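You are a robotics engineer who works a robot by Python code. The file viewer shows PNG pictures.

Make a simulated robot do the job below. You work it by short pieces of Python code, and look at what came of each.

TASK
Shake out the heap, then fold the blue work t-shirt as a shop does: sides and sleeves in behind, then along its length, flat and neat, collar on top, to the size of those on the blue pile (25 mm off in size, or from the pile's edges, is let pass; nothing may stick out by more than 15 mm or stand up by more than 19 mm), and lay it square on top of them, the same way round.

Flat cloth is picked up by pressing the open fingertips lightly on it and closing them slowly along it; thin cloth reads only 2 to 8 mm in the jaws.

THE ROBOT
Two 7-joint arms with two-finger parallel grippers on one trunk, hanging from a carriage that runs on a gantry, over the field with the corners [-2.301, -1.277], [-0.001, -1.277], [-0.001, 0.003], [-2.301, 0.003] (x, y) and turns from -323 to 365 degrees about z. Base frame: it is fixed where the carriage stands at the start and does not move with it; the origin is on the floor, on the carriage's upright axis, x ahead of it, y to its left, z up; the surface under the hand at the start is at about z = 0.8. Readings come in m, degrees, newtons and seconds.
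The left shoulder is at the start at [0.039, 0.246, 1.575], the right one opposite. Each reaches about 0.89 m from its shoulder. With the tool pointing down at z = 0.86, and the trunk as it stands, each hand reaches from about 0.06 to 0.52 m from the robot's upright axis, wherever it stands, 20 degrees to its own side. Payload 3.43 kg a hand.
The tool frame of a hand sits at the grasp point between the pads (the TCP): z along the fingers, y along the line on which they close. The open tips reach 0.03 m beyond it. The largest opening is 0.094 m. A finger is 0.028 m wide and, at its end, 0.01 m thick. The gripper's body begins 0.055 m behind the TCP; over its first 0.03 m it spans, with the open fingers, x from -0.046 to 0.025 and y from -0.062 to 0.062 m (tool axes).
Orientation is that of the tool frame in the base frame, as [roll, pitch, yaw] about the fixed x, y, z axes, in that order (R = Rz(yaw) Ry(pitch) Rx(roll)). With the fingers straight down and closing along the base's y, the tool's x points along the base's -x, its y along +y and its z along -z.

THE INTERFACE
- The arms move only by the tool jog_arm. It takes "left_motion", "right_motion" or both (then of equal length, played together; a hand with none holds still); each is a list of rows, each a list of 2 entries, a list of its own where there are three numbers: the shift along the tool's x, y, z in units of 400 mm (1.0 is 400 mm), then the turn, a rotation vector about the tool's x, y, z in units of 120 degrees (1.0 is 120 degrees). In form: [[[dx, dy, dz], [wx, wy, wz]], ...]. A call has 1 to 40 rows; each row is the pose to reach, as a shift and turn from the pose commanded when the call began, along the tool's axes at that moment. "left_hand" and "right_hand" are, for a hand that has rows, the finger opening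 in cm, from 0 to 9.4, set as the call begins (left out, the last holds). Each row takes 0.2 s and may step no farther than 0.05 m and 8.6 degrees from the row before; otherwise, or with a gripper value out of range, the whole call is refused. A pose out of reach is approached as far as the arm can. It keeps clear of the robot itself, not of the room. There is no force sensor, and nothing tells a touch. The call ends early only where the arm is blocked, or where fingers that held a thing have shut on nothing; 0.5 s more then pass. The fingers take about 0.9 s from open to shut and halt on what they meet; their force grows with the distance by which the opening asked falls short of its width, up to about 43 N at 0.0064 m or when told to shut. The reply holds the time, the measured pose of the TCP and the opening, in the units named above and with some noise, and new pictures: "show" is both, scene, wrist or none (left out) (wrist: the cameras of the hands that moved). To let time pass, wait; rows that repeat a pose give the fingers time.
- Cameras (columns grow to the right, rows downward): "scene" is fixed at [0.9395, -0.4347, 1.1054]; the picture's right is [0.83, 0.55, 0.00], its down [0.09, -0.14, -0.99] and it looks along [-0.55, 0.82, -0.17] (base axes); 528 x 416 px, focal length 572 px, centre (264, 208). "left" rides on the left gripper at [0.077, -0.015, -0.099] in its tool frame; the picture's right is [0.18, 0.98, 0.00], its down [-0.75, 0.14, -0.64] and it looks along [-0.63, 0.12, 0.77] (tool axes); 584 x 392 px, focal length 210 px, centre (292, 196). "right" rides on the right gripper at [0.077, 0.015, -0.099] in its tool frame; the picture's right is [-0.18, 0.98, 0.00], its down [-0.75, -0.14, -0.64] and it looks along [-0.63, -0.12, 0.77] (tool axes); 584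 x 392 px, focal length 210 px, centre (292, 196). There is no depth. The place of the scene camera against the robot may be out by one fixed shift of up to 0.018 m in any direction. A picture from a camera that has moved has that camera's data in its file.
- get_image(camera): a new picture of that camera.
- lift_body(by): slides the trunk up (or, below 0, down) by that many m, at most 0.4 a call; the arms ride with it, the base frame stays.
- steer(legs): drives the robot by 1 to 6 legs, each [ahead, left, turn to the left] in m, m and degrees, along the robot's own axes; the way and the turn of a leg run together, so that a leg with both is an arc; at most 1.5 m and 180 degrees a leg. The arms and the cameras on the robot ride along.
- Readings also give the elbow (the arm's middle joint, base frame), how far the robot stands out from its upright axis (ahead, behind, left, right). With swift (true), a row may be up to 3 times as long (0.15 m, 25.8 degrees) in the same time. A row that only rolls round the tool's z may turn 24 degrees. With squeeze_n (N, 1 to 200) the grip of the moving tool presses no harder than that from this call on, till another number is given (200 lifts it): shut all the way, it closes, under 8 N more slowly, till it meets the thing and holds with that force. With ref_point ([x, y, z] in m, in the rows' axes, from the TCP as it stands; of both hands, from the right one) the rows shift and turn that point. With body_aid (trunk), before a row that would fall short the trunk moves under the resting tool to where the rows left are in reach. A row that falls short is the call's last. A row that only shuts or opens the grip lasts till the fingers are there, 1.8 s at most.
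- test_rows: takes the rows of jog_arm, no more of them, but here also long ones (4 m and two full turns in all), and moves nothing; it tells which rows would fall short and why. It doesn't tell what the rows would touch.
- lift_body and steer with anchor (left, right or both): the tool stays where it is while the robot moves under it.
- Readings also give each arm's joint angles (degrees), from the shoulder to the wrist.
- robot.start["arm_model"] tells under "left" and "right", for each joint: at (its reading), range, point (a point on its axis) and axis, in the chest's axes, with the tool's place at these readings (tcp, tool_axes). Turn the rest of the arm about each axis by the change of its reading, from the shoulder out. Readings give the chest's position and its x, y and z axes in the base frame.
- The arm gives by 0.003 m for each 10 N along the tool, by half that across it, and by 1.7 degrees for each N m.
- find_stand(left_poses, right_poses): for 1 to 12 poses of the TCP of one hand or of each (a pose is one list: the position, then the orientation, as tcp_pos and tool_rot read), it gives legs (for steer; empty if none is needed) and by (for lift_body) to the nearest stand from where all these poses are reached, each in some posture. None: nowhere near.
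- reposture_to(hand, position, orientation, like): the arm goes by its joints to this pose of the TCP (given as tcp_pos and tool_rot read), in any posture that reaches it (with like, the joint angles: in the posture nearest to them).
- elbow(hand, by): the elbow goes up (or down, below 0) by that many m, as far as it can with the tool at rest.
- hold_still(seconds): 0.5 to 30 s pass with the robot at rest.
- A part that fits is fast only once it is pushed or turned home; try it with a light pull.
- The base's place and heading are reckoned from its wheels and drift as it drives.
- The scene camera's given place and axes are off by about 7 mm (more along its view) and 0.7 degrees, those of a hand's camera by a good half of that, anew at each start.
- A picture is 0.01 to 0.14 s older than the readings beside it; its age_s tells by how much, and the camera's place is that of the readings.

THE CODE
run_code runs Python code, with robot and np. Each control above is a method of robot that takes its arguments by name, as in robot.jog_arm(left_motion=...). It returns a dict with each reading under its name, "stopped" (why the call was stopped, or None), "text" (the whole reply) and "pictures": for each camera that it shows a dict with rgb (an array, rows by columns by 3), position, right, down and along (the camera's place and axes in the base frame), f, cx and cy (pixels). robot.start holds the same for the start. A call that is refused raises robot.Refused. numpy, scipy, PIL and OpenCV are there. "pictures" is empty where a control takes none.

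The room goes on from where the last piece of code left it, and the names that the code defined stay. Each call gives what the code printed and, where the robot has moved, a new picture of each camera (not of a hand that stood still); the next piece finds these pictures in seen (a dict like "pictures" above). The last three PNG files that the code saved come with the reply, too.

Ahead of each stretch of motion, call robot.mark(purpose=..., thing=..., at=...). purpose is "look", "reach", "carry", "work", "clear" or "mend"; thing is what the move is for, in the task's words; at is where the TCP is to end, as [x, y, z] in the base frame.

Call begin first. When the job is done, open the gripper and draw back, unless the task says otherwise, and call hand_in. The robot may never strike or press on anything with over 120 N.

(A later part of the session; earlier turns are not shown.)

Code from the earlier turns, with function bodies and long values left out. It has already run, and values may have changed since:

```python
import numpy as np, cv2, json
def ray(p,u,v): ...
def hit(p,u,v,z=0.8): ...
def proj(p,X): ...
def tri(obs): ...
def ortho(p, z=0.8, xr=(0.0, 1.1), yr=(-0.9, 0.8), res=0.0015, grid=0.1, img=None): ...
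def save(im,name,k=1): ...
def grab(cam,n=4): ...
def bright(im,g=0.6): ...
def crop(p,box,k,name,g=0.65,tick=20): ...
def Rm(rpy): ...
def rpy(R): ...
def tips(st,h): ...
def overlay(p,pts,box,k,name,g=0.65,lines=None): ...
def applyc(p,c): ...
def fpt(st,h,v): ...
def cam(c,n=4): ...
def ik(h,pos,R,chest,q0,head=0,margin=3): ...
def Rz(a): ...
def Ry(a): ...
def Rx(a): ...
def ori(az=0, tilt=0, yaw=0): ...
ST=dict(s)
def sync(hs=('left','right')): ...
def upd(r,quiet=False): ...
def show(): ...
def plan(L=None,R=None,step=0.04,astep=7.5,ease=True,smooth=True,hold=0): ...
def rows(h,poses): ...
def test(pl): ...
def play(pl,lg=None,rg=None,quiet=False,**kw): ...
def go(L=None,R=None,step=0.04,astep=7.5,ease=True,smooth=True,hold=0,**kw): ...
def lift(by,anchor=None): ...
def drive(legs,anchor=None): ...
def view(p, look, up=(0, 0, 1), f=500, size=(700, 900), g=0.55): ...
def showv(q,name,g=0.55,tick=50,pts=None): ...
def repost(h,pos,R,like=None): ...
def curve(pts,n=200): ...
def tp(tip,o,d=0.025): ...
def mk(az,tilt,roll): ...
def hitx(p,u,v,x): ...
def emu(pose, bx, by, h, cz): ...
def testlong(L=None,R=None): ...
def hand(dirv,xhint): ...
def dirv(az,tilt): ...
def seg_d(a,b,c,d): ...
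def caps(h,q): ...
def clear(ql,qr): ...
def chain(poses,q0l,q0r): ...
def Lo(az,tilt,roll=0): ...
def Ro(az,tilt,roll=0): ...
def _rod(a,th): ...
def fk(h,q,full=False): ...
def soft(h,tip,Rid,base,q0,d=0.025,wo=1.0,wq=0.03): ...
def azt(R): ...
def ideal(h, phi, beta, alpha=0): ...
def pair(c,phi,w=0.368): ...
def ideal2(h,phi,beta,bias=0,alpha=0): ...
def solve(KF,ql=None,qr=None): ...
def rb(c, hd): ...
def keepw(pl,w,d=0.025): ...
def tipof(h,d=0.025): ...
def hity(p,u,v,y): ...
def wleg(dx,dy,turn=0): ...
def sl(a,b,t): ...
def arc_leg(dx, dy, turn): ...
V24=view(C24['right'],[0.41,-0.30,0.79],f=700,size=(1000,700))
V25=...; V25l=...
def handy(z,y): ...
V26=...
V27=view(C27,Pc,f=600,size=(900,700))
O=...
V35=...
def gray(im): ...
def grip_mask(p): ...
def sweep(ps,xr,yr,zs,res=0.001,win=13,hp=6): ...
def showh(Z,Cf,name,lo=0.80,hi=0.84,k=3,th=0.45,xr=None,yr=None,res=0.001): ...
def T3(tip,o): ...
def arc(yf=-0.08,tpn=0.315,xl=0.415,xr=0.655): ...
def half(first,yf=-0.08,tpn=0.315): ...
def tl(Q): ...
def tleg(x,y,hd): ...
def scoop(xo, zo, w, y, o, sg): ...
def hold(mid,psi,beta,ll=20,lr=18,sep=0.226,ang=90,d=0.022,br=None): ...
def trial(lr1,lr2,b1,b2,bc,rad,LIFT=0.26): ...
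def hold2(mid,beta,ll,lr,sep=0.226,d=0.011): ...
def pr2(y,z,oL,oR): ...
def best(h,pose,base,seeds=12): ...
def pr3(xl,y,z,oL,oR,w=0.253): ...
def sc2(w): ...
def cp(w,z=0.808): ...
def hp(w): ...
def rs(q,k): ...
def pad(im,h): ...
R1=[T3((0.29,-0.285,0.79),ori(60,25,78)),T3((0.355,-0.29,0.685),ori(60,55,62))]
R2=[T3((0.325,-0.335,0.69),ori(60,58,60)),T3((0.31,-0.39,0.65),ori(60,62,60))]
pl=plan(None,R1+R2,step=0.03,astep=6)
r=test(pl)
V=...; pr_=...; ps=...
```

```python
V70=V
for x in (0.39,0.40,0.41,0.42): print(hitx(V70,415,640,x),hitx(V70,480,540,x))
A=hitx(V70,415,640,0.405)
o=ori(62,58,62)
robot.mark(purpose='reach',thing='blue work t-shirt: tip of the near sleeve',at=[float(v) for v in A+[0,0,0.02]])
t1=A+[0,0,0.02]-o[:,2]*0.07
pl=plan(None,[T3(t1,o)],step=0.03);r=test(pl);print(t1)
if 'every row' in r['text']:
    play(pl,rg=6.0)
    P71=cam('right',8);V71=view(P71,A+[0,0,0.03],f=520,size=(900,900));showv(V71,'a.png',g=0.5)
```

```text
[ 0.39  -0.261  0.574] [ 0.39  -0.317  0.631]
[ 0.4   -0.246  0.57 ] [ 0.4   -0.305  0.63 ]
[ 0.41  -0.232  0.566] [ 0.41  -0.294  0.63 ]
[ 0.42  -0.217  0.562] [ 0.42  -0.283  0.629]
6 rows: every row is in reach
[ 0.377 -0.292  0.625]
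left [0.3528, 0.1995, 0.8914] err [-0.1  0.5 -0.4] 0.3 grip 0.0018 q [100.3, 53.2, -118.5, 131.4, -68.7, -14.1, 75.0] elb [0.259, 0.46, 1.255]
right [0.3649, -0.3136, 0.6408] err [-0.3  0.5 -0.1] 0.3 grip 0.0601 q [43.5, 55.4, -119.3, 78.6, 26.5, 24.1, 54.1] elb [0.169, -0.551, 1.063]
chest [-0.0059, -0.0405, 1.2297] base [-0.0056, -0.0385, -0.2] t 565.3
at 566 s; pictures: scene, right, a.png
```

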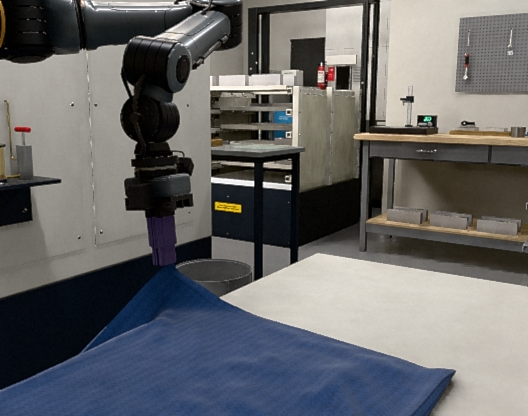

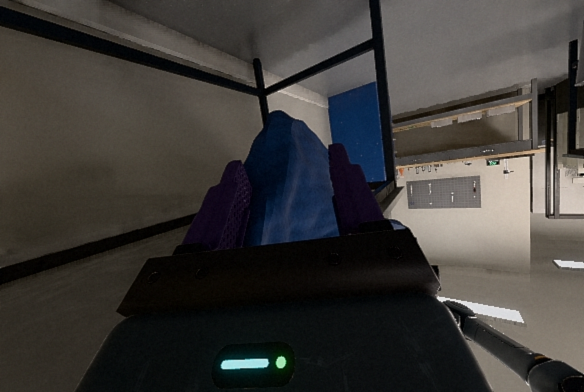

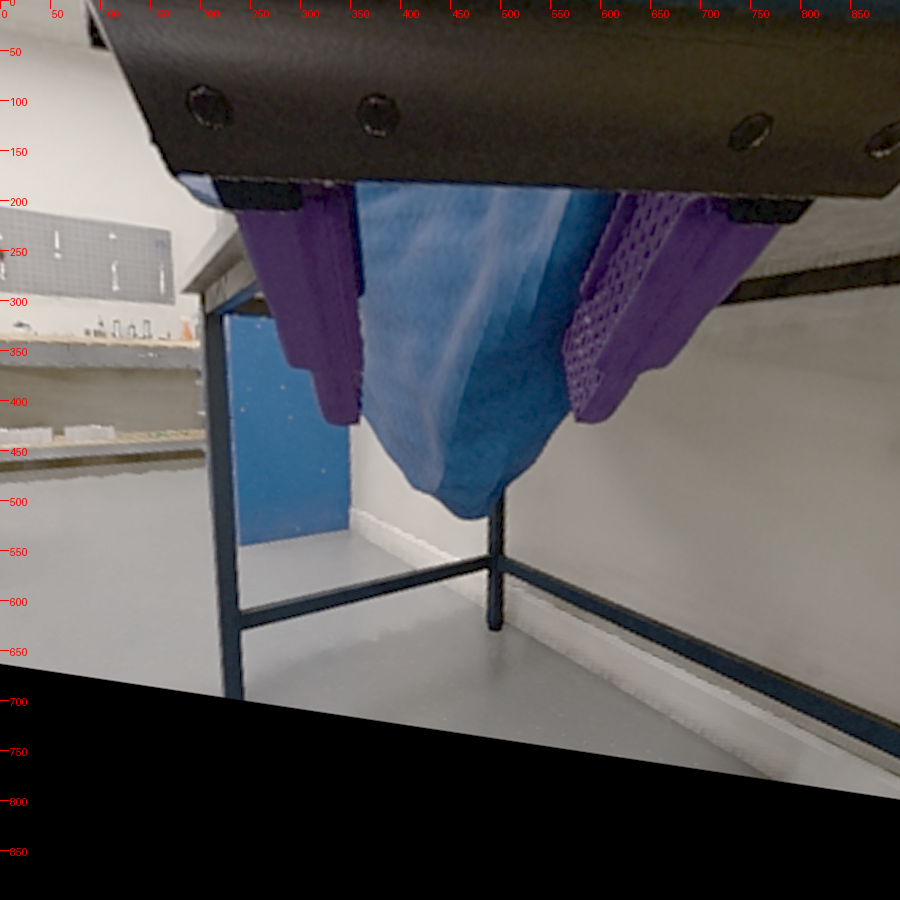

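```python
X,e=tri([(V70,415,642),(V71,472,519)]);print(X,e)
X2,e=tri([(V70,392,620),(V71,430,492)]);print(X2,e)
print(V70['position'],V71['position'])
for x in (0.39,0.40,0.41,0.42): print(hitx(V71,472,519,x))
```

```text
[ 0.384 -0.277  0.578] [array([ 7.9, -4.1]), array([-12.5,   6. ])]
[ 0.451 -0.143  0.559] [array([2.3, 1.6]), array([-3.1, -2.1])]
[ 0.218 -0.511  0.641] [ 0.289 -0.416  0.626]
[ 0.39  -0.276  0.579]
[ 0.4   -0.262  0.575]
[ 0.41  -0.248  0.57 ]
[ 0.42  -0.234  0.566]
at 566 s; pictures: none, as the robot has not moved
```

```python
o=ori(58,66,58);t=np.array([0.411,-0.247,0.588])
pl=plan(None,[T3(t-o[:,2]*0.035,o),T3(t,o)],step=0.02);r=test(pl)
if 'every row' in r['text']:
    play(pl)
    P72=cam('right',4);V72=view(P72,t,f=520,size=(800,700));showv(V72,'a.png',g=0.5)
```

```text
5 rows: every row is in reach
left [0.3528, 0.1994, 0.8914] err [-0.1  0.4 -0.4] 0.3 grip 0.0018 q [100.3, 53.2, -118.5, 131.4, -68.7, -14.1, 75.0] elb [0.259, 0.46, 1.255]
right [0.3957, -0.27, 0.5999] err [-0.8  0.2 -0.3] 0.2 grip 0.0601 q [31.5, 41.8, -108.8, 59.3, 35.5, 29.8, 60.5] elb [0.167, -0.491, 0.992]
chest [-0.0059, -0.0405, 1.2297] base [-0.0056, -0.0384, -0.2] t 567.1
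at 568 s; pictures: scene, right, a.png
```

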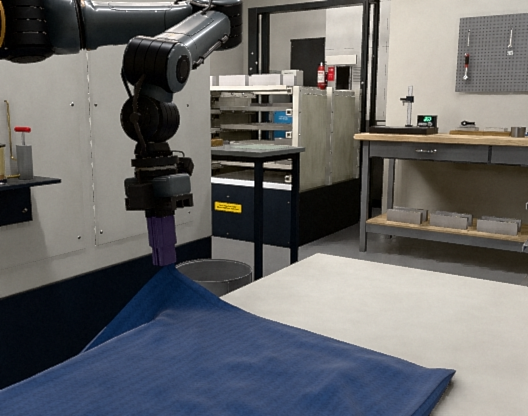

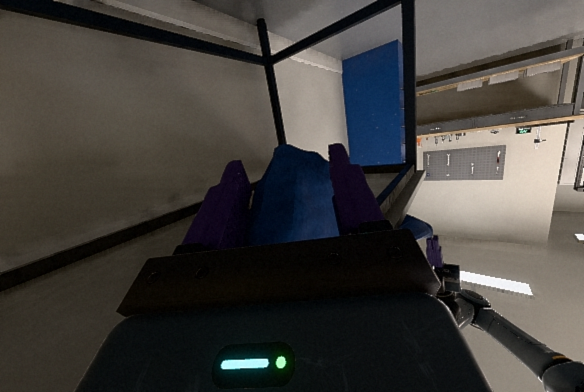

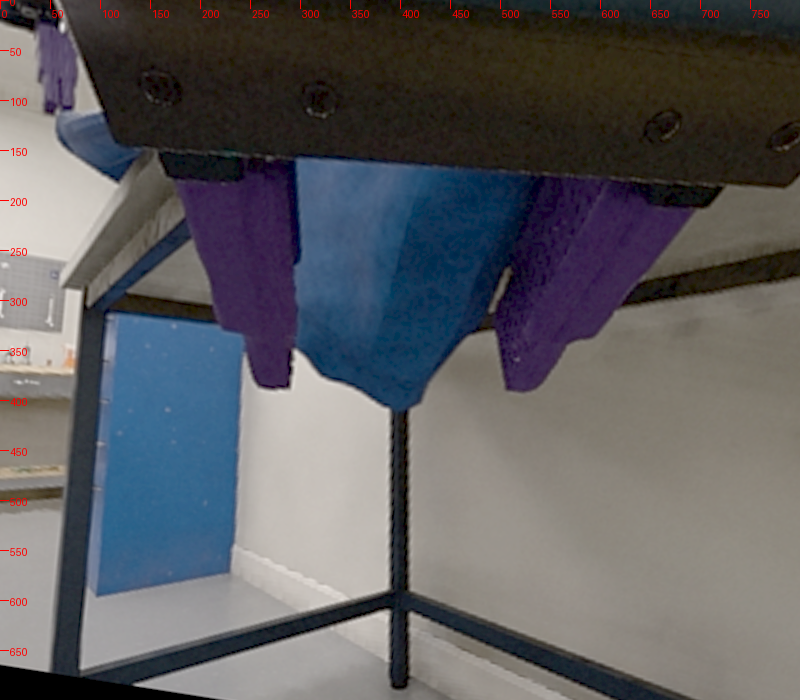

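```python
X,e=tri([(V70,415,642),(V71,472,519),(V72,400,409)]);print(X,e)
X1,e=tri([(V71,472,519),(V72,400,409)]);print(X1,e)
print('tool coords from the tip',o.T@(X-t),o.T@(X1-t))
if (o.T@(X-t))[2]<0.003:
    go(None,[(None,None)],hold=4,rg=0)
    P73=cam('right',4);V73=view(P73,t,f=520,size=(800,700));showv(V73,'a.png',g=0.5)
```

```text
[ 0.401 -0.255  0.571] [array([ 9.9, -2. ]), array([-8.1,  4.7]), array([-9.9, -3. ])]
[ 0.409 -0.25   0.571] [array([0.1, 0. ]), array([-0.1, -0. ])]
tool coords from the tip [ 0.02   0.004 -0.005] [0.017 0.    0.004]
left [0.3527, 0.1995, 0.8914] err [-0.2  0.5 -0.4] 0.4 grip 0.0018 q [100.3, 53.2, -118.5, 131.4, -68.7, -14.1, 75.0] elb [0.259, 0.46, 1.255]
right [0.3957, -0.2703, 0.6] err [-0.8 -0.1 -0.2] 0.2 grip 0.007 q [31.5, 41.8, -108.8, 59.4, 35.5, 29.8, 60.4] elb [0.167, -0.491, 0.992]
chest [-0.0059, -0.0405, 1.2297] base [-0.0056, -0.0384, -0.2] t 574.0
at 574 s; pictures: scene, right, a.png
```

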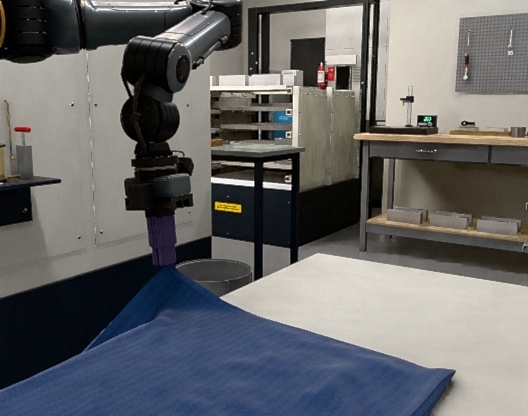

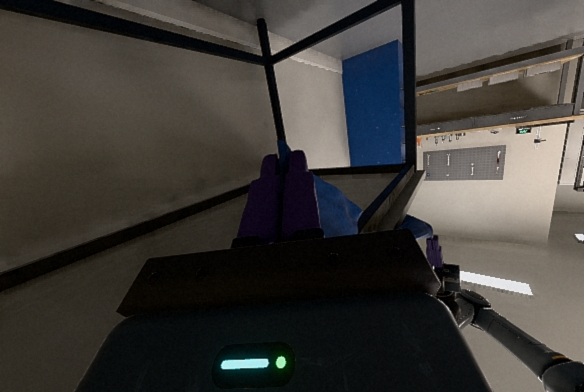

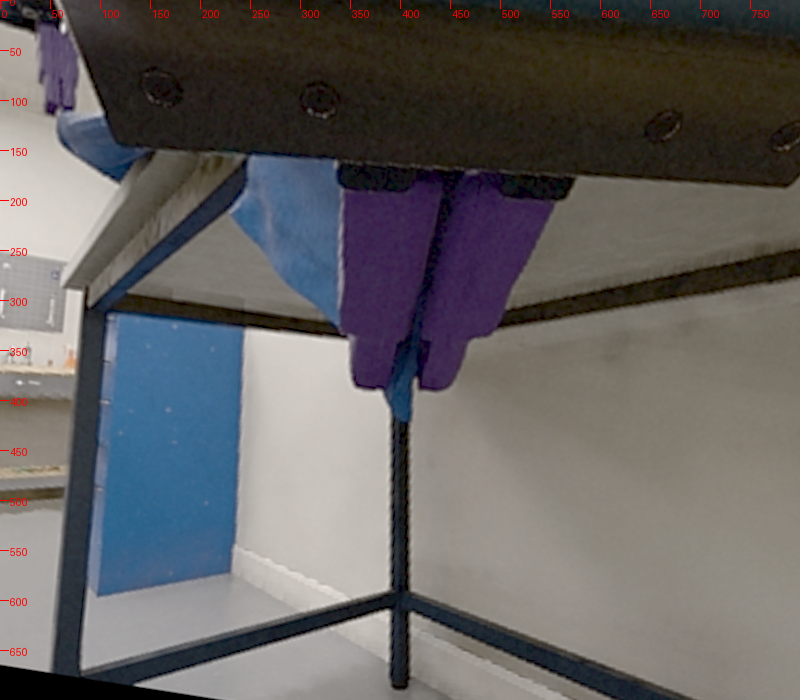

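```python
r=robot.get_image(camera='right');print({k:v for k,v in r.items() if 'grip' in k})
K=[((0.33,-0.26,0.68),65,62,40),((0.29,-0.265,0.83),75,55,90),((0.36,-0.27,0.97),80,45,140),((0.44,-0.275,1.0),80,40,180),((0.55,-0.28,0.90),75,38,205),((0.63,-0.285,0.83),70,35,220)]
pl=plan(None,[T3(p,mk(a,t_,r_)) for p,a,t_,r_ in K],step=0.04,astep=8);r=test(pl)
q=np.array(ST['right_joint angles'],float);b=ST['robot x, y, heading']
for p,a,t_,r_ in K:
    q,e,ea=ik('right',*T3(p,mk(a,t_,r_)),np.array([b[0],b[1],1.23]),q,b[2]);print(q.round(0),round(e),round(ea))
```

```text
{}
30 rows: right hand would fall short: row 16, 17, 18, 19, 20, 21, 22, 23, 24, 25 (row 16: joint 5, 7 at its end (1 is at the shoulder); short by 0.006 m and 2.0 degrees; another posture of the arm reaches the last pose; with body_aid the robot looks for a place from which the rows are in reach)
[  38.   65. -110.   95.   19.   24.   83.] 0 0
[ 49.  89. -99. 125. -13.  18. 127.] 0 0
[ 135.  103. -144.  128.  -52.   25.  169.] 42 17
[ 165.  144. -144.  121.  -81.    8.  169.] 103 47
[ 167.  144. -144.  105.  -81.    4.  169.] 196 56
[ 167.  144. -144.   97.  -77.    1.  169.] 274 64
at 574 s; pictures: scene
```

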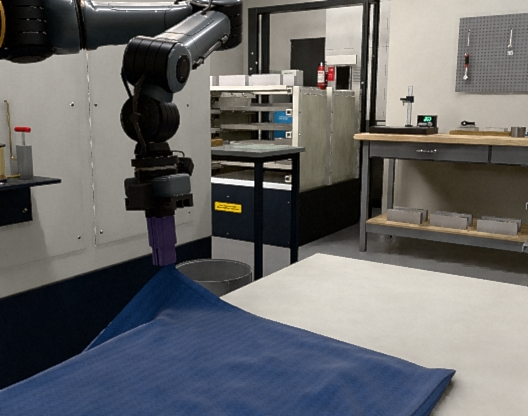

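```python
K=[((0.335,-0.252,0.66),63,63,30),((0.275,-0.258,0.81),70,55,75),((0.32,-0.26,0.935),72,45,100),((0.405,-0.26,0.985),72,38,104)]
R=[T3(p,mk(a,t_,r_)) for p,a,t_,r_ in K]
L=[(None,None),(None,None),T3((0.385,0.199,0.878),ori(0,4,-90)),T3((0.425,0.199,0.888),ori(180,2,-90))]
pl=plan(L,R,step=0.03,astep=7);r=test(pl)
print(max(np.linalg.norm(a[0]+a[1][:,2]*.03-b[0]-b[1][:,2]*.03) for a,b in zip(pl['left'],pl['right'])))
if 'every row' in r['text']:
    robot.mark(purpose='work',thing='blue work t-shirt: fold the near side and sleeve in behind',at=[0.40,-0.28,1.01])
    play(pl)
    ps=cam('scene');pl_=cam('left');pr_=cam('right',8)
    O(pr_,'a.png',xr=(0.25,0.9),yr=(-0.55,0.2),res=0.0007);save(bright(pr_['rgb'],0.5),'b.png',2);crop(ps,(0,220,528,416),2.4,'c.png',g=0.5)
```

```text
20 rows: every row is in reach
0.5221995675631723
left [0.4265, 0.1999, 0.9175] err [ 0.5  0.9 -0.5] 0.3 grip 0.0018 q [102.0, 46.1, -114.7, 112.8, -72.7, 3.3, 65.3] elb [0.288, 0.429, 1.272]
right [0.3994, -0.2768, 1.0088] err [0.1 0.8 0.2] 0.2 grip 0.007 q [48.5, 75.8, -44.7, 127.8, -64.5, 10.4, 172.4] elb [0.125, -0.61, 1.179]
chest [-0.0058, -0.0404, 1.2313] base [-0.0056, -0.0384, -0.2] t 579.5
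at 580 s; pictures: scene, right, left, a.png, b.png, c.png
```

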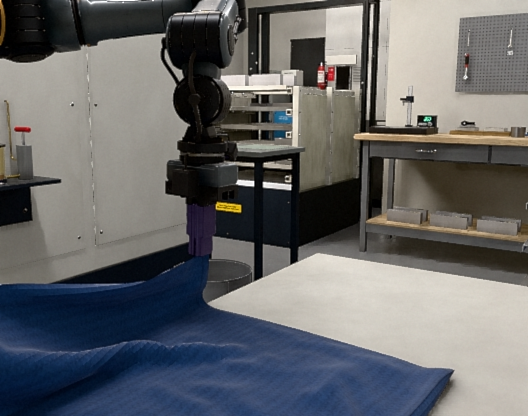

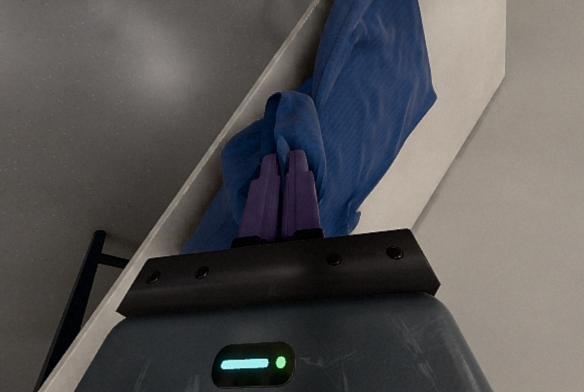

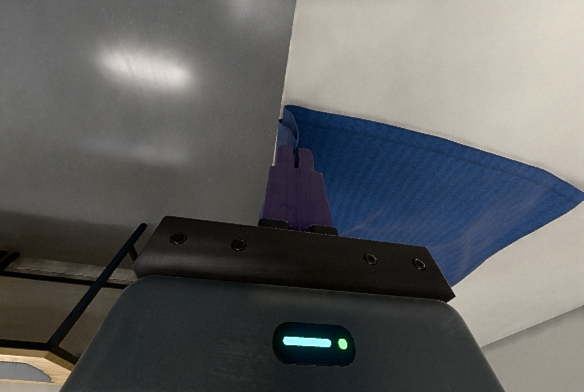

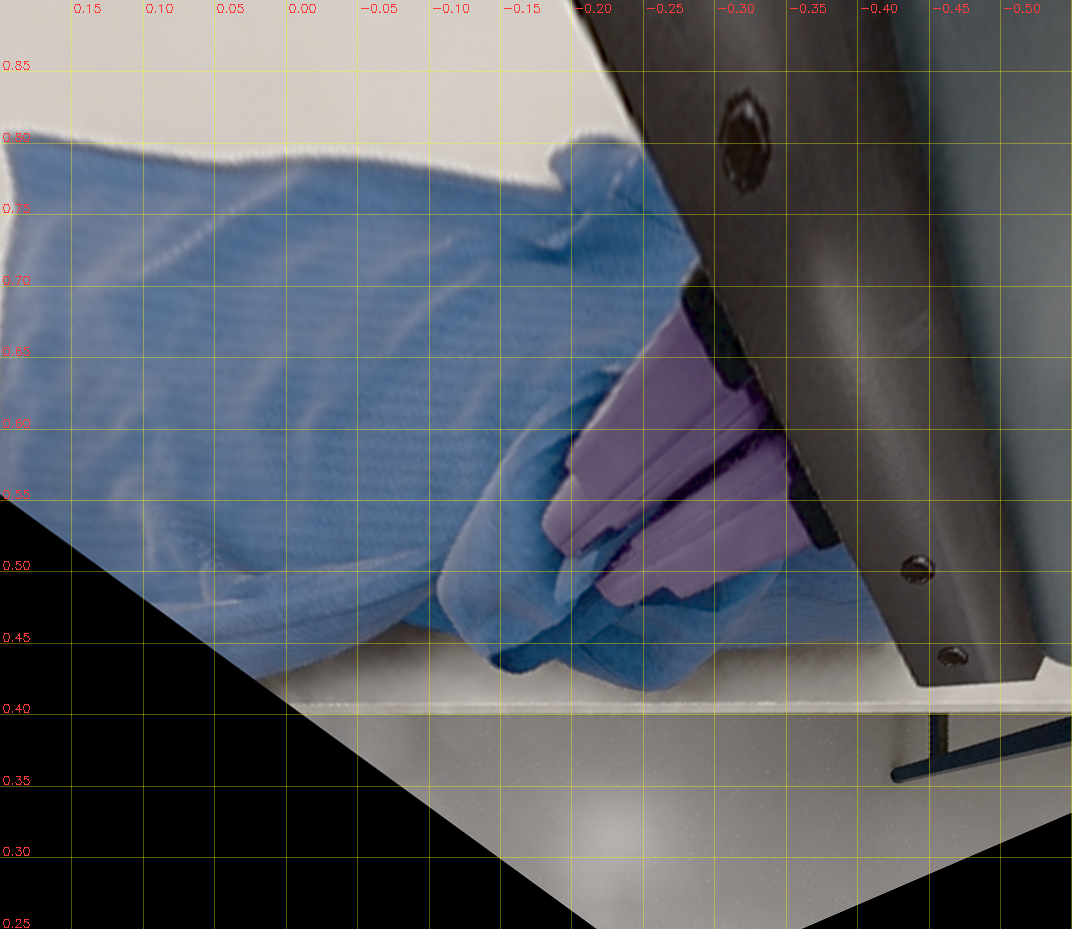

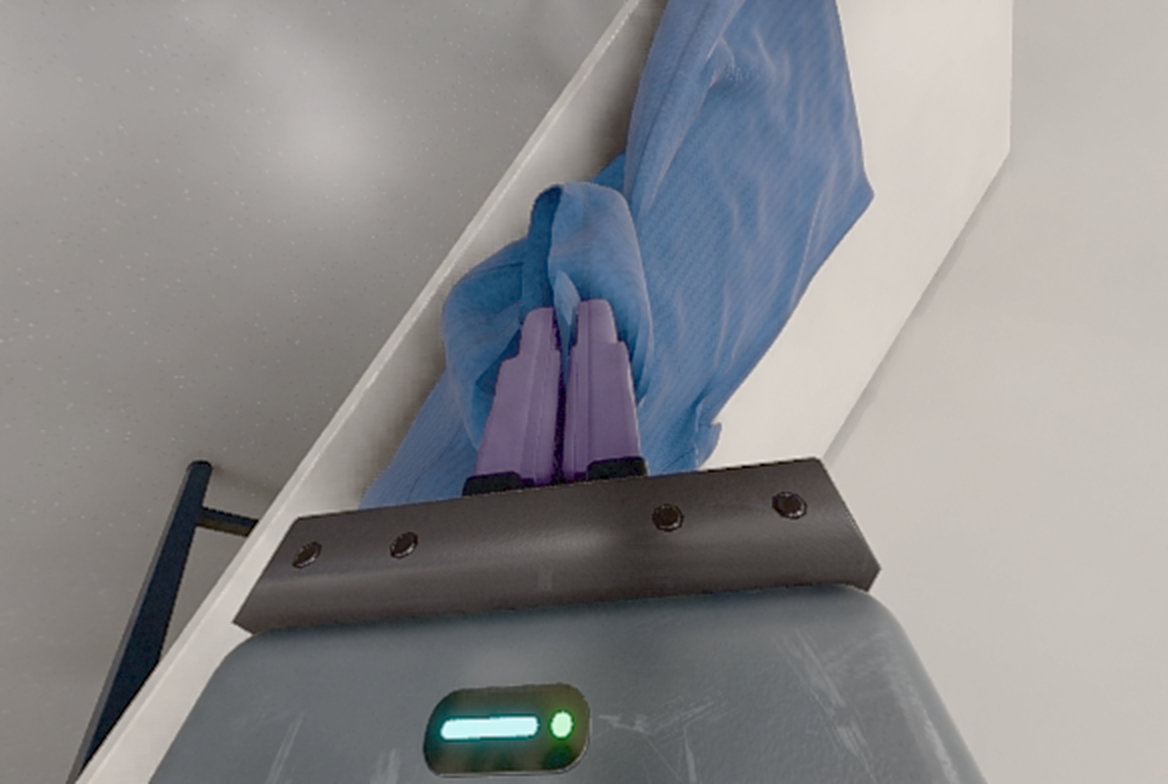

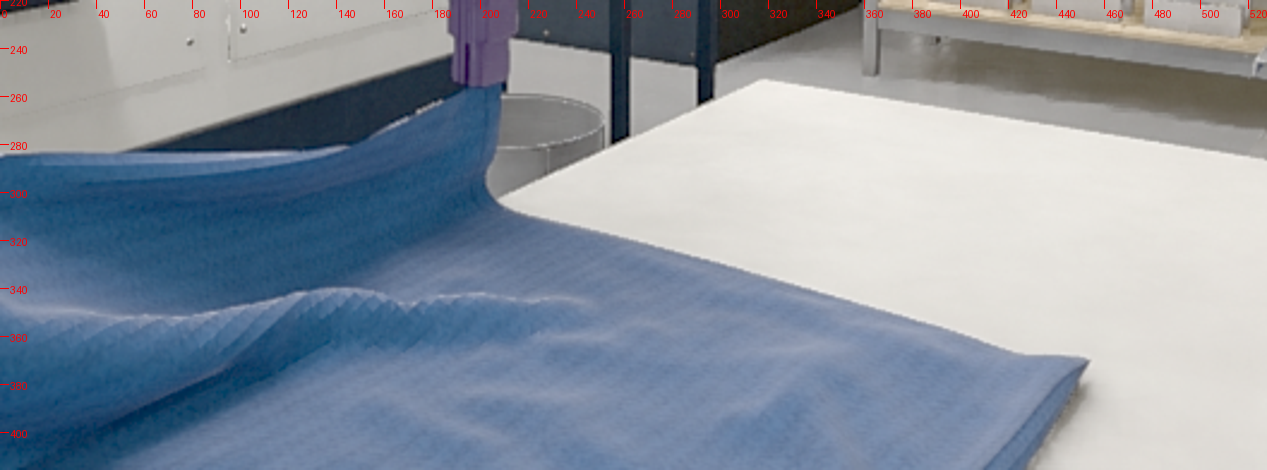

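```python
pl=plan([T3((0.385,0.199,0.868),ori(0,3,-90))],[T3((0.345,-0.262,0.905),mk(72,38,102))],step=0.02,astep=6);r=test(pl)
if 'every row' in r['text']:
    play(pl)
    ps=cam('scene');pl_=cam('left');pr_=cam('right',8)
    O(pr_,'a.png',xr=(0.25,0.9),yr=(-0.55,0.2),res=0.0007);save(bright(pr_['rgb'],0.5),'b.png',2);crop(ps,(0,220,528,416),2.4,'c.png',g=0.5)
```

```text
7 rows: every row is in reach
left [0.3837, 0.2, 0.8979] err [ 0.3  1.  -0.1] 0.4 grip 0.0018 q [101.1, 50.8, -117.2, 124.1, -69.3, -7.1, 70.9] elb [0.269, 0.45, 1.261]
right [0.339, -0.2778, 0.9286] err [-0.3  1.8 -0. ] 0.4 grip 0.007 q [34.1, 84.4, -51.3, 134.1, -47.3, 2.7, 163.0] elb [0.081, -0.622, 1.194]
chest [-0.0059, -0.0405, 1.2302] base [-0.0056, -0.0385, -0.2] t 581.8
at 582 s; pictures: scene, right, left, a.png, b.png, c.png
```

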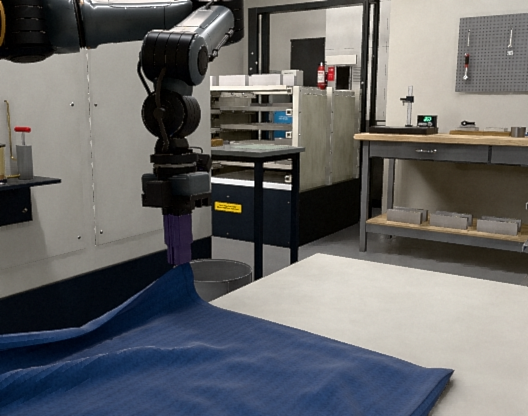

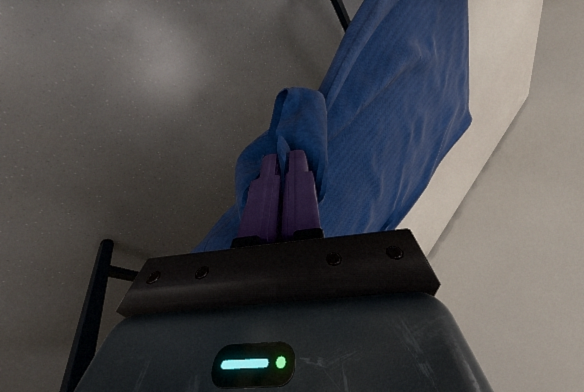

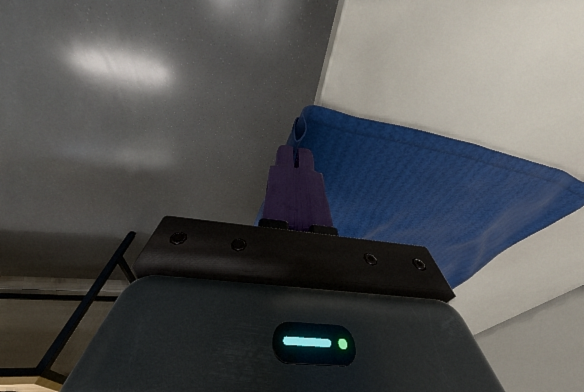

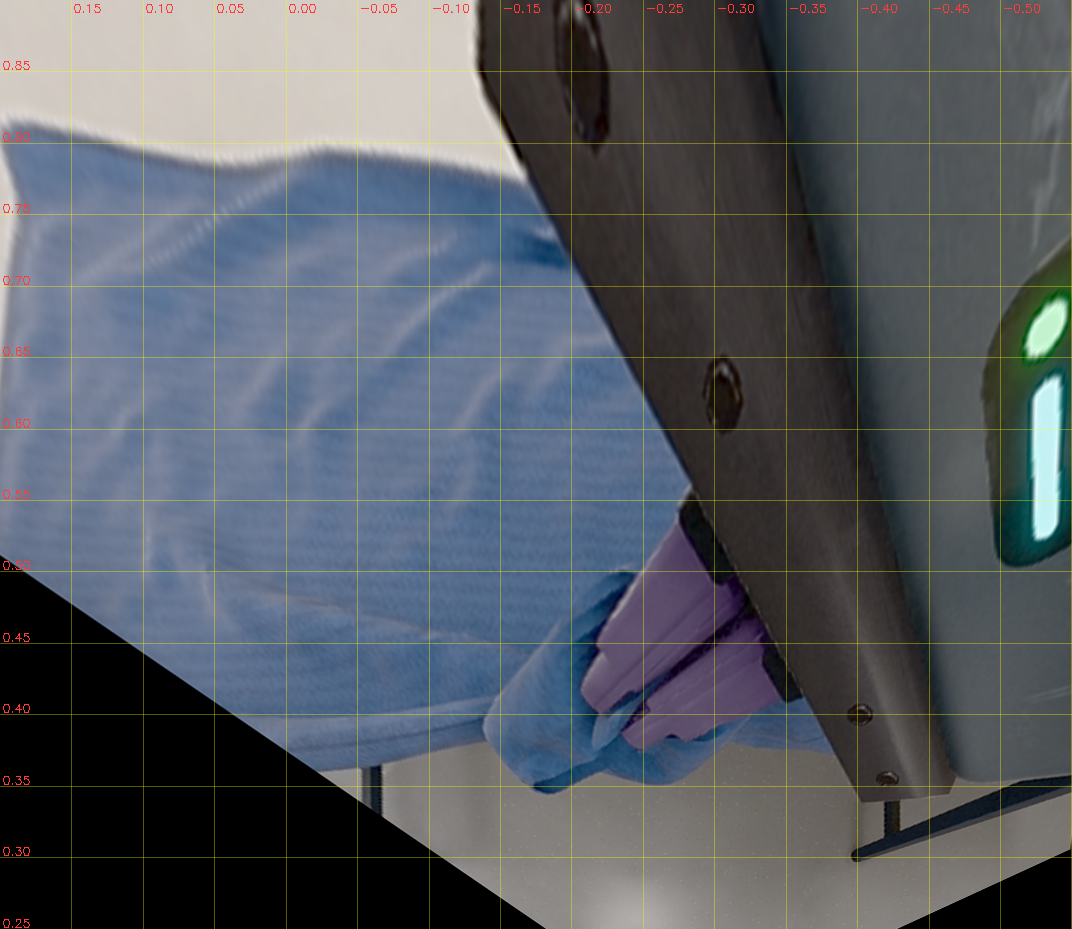

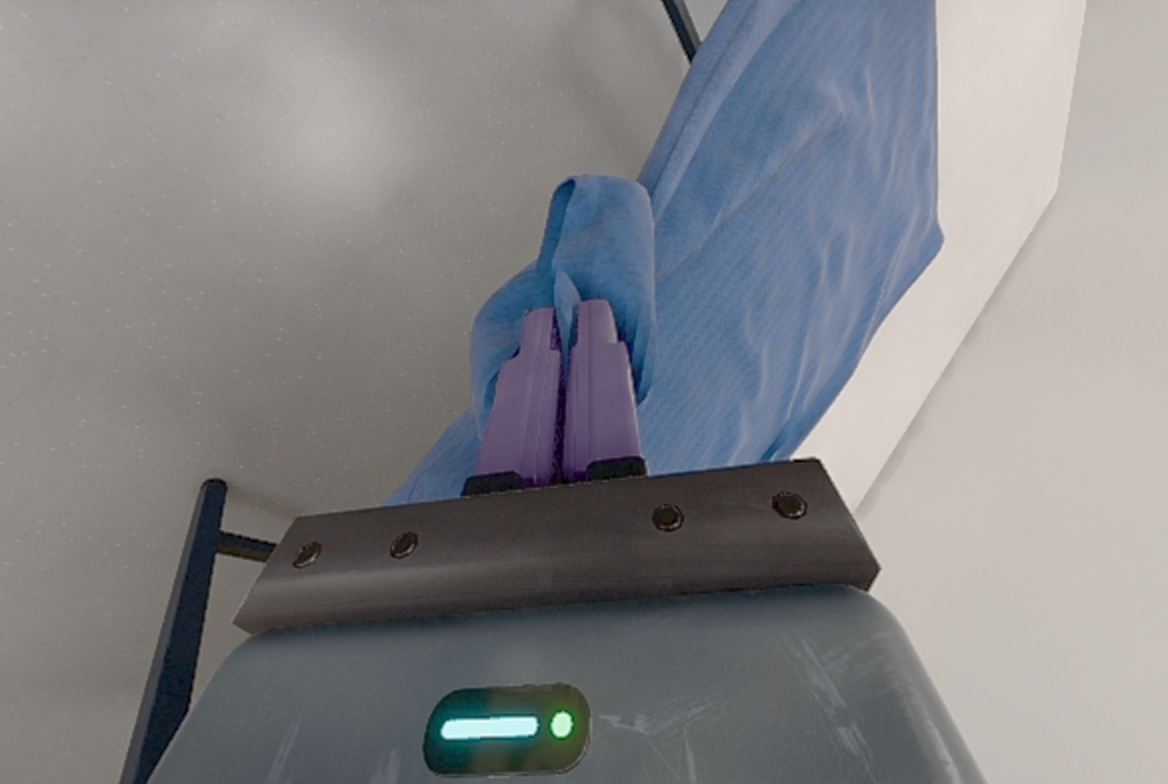

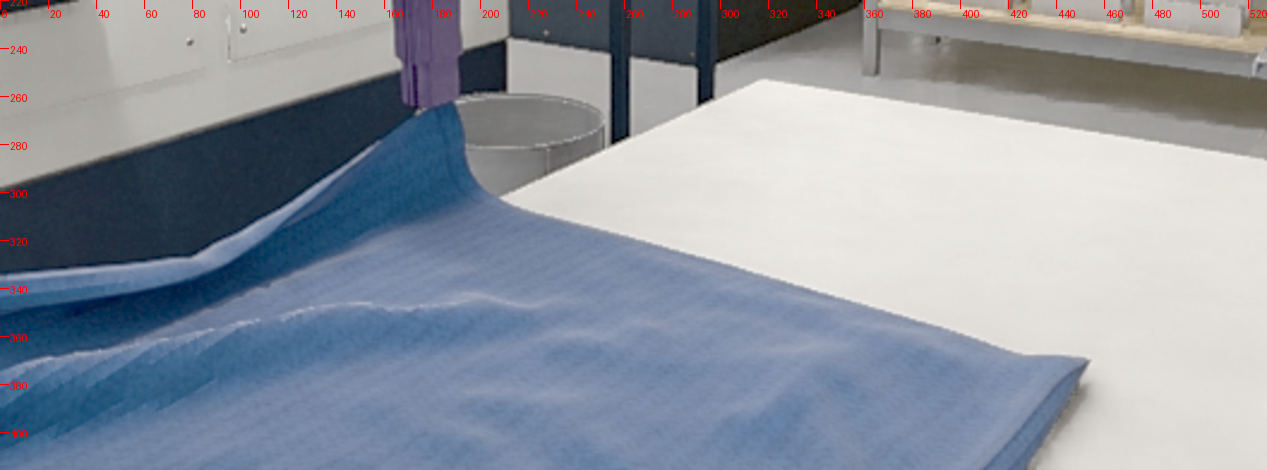

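```python
L=[T3((0.425,0.199,0.887),ori(180,4,-90)),T3((0.467,0.199,0.852),ori(180,15,-90)),T3((0.503,0.199,0.820),ori(180,25,-90))]
for rl in (135,125,115,104):
    R=[T3((0.42,-0.262,0.94),mk(72,38,104)),T3((0.48,-0.262,0.885),mk(72,38,(104+rl)/2)),T3((0.535,-0.262,0.834),mk(72,38,rl))]
    pl=plan(L,R,step=0.022,astep=5);r=test(pl)
    if 'every row' in r['text']: break
if 'every row' in r['text']:
    robot.mark(purpose='work',thing='blue work t-shirt: fold the near side and sleeve in behind',at=[0.515,0.199,0.847])
    print(rl);play(pl)
    ps=cam('scene');pl_=cam('left');pr_=cam('right',8)
    O(pr_,'a.png',xr=(0.35,0.85),yr=(-0.5,0.2),res=0.0006);save(bright(pr_['rgb'],0.5),'b.png',2);crop(ps,(0,220,528,416),2.4,'c.png',g=0.5)
```

```text
13 rows: every row is in reach
135
STOPPED stopped in row 8 (left hand): the held thing left the tool; the commanded pose is now the measured one
clock: 584.2
left_tcp_pos: [0.4556, 0.1997, 0.8986]
left_tool_rot: [-169.5, 0.2, 90.0]
left_grip_width: 0.0
left_joint angles: [102.1, 37.5, -120.6, 98.0, -71.2, 15.5, 58.4]
left_elbow: [0.318, 0.39, 1.275]
right_tcp_pos: [0.45, -0.2786, 0.9366]
right_tool_rot: [144.4, -14.0, 143.1]
right_grip_width: 0.007
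right_joint angles: [44.7, 66.3, -48.5, 113.3, -63.4, 5.0, 169.5]
right_elbow: [0.158, -0.588, 1.133]
left joints allow a turn about the tool's z of: [240.0, -110.0]
right joints allow a turn about the tool's z of: [0.0, -340.0]
trunk travel left (down, up): [-0.383, 0.398]
robot x, y, headi
left [0.4556, 0.1997, 0.8986] err [-60.1   0.7  51.4] 14.5 grip 0.0 q [102.1, 37.5, -120.6, 98.0, -71.2, 15.5, 58.4] elb [0.318, 0.39, 1.275]
right [0.45, -0.2786, 0.9366] err [-79.3   1.   79. ] 21.6 grip 0.007 q [44.7, 66.3, -48.5, 113.3, -63.4, 5.0, 169.5] elb [0.158, -0.588, 1.133]
chest [-0.0062, -0.0404, 1.2303] base [-0.0057, -0.0384, -0.2] t 584.2
at 585 s; pictures: scene, right, left, a.png, b.png, c.png
```

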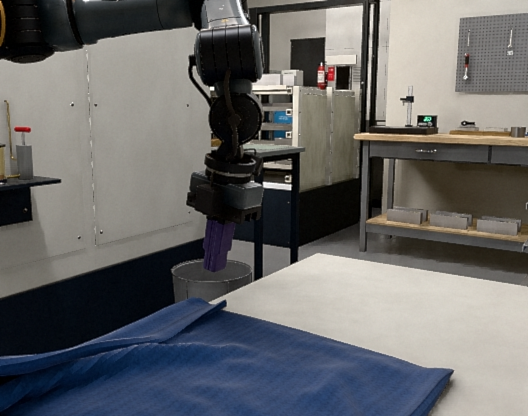

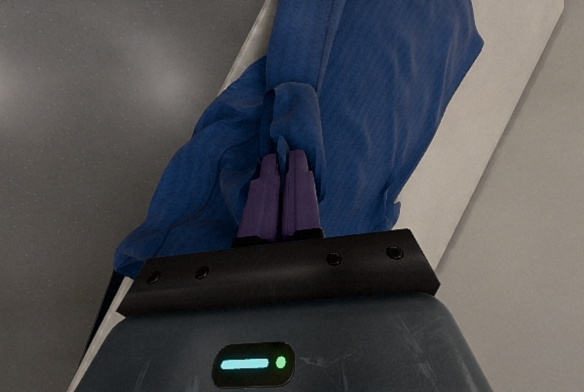

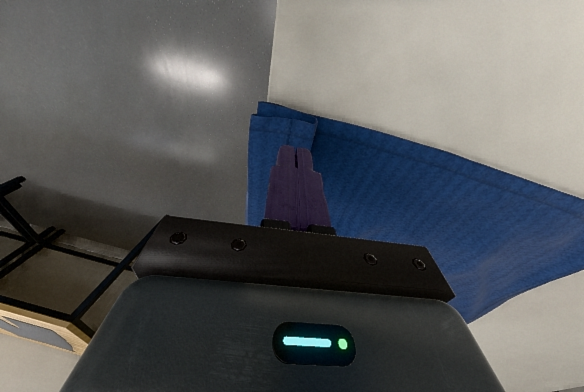

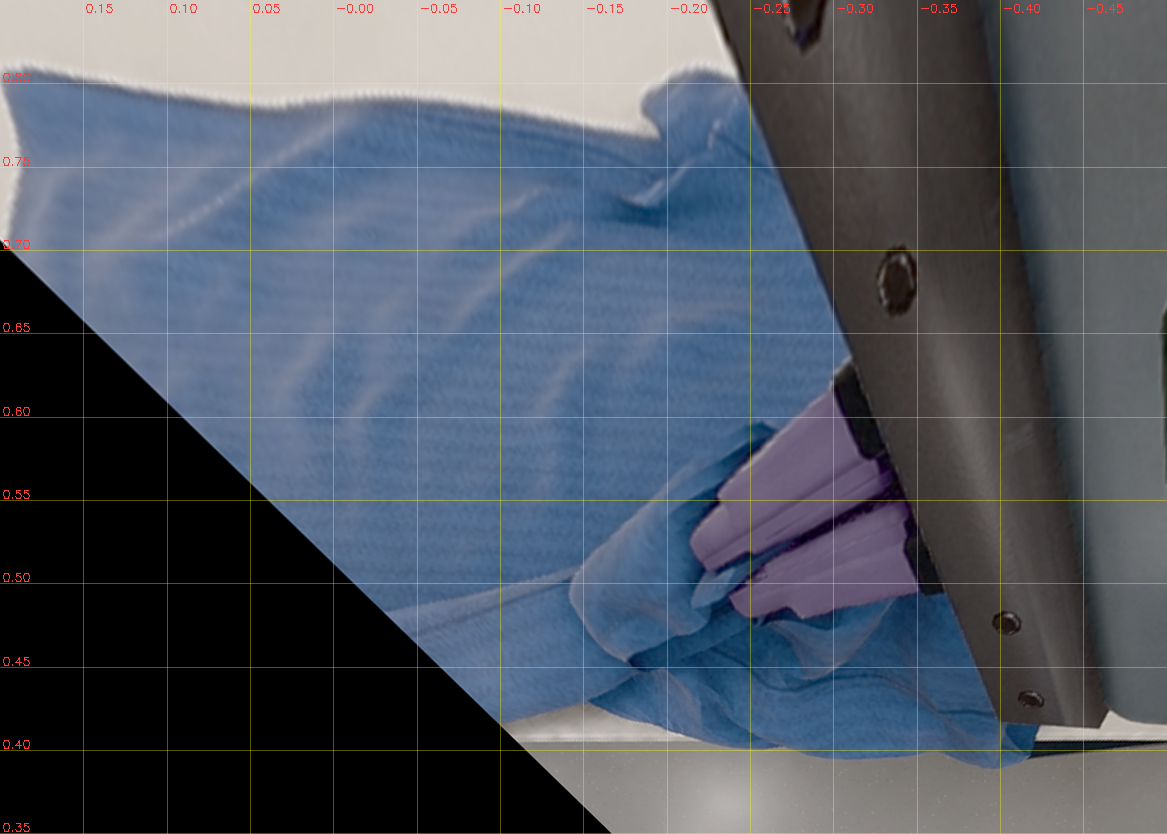

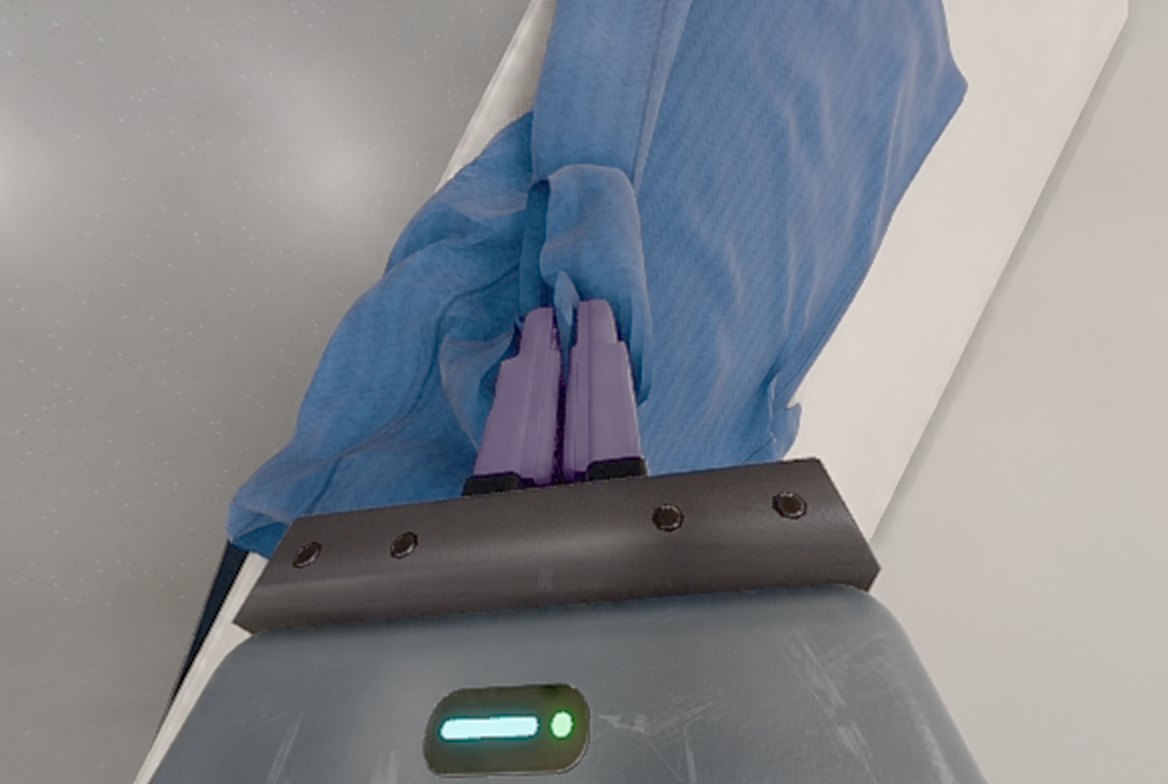

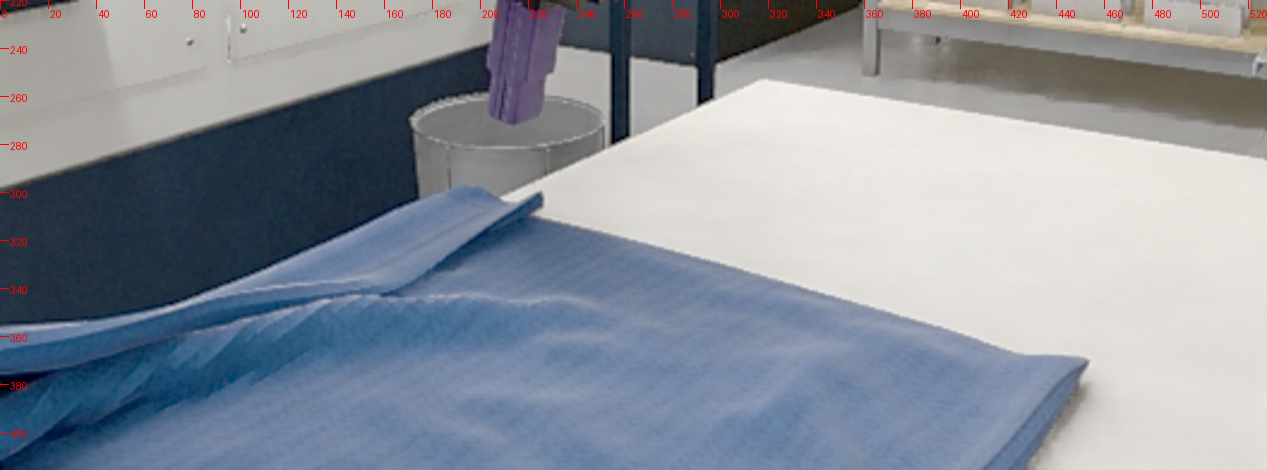

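```python
robot.mark(purpose='work',thing='blue work t-shirt: fold the near side and sleeve in behind',at=[0.54,-0.28,0.857])
pl=plan(None,[T3((0.50,-0.262,0.875),mk(72,38,122)),T3((0.548,-0.262,0.834),mk(72,38,135))],step=0.022,astep=5);r=test(pl)
if 'every row' in r['text']:
    play(pl)
    ps=cam('scene');pl_=cam('left');pr_=cam('right',8)
    O(pr_,'a.png',xr=(0.35,0.75),yr=(-0.5,0.0),res=0.00045,z=0.812);save(bright(pr_['rgb'],0.5),'b.png',2);O(pl_,'c.png',xr=(0.35,0.75),yr=(-0.1,0.28),res=0.0005)
```

```text
7 rows: every row is in reach
left [0.4553, 0.1997, 0.8988] err [-0.3  0.   0.2] 0.1 grip 0.0 q [102.1, 37.5, -120.6, 98.1, -71.2, 15.4, 58.4] elb [0.317, 0.39, 1.275]
right [0.5421, -0.2794, 0.8573] err [-0.2  0.2 -0.3] 0.3 grip 0.007 q [46.3, 48.8, -49.7, 83.9, -66.4, 1.8, 172.7] elb [0.221, -0.527, 1.078]
chest [-0.0061, -0.0404, 1.2304] base [-0.0056, -0.0384, -0.2] t 586.6
at 588 s; pictures: scene, right, a.png, b.png, c.png
```

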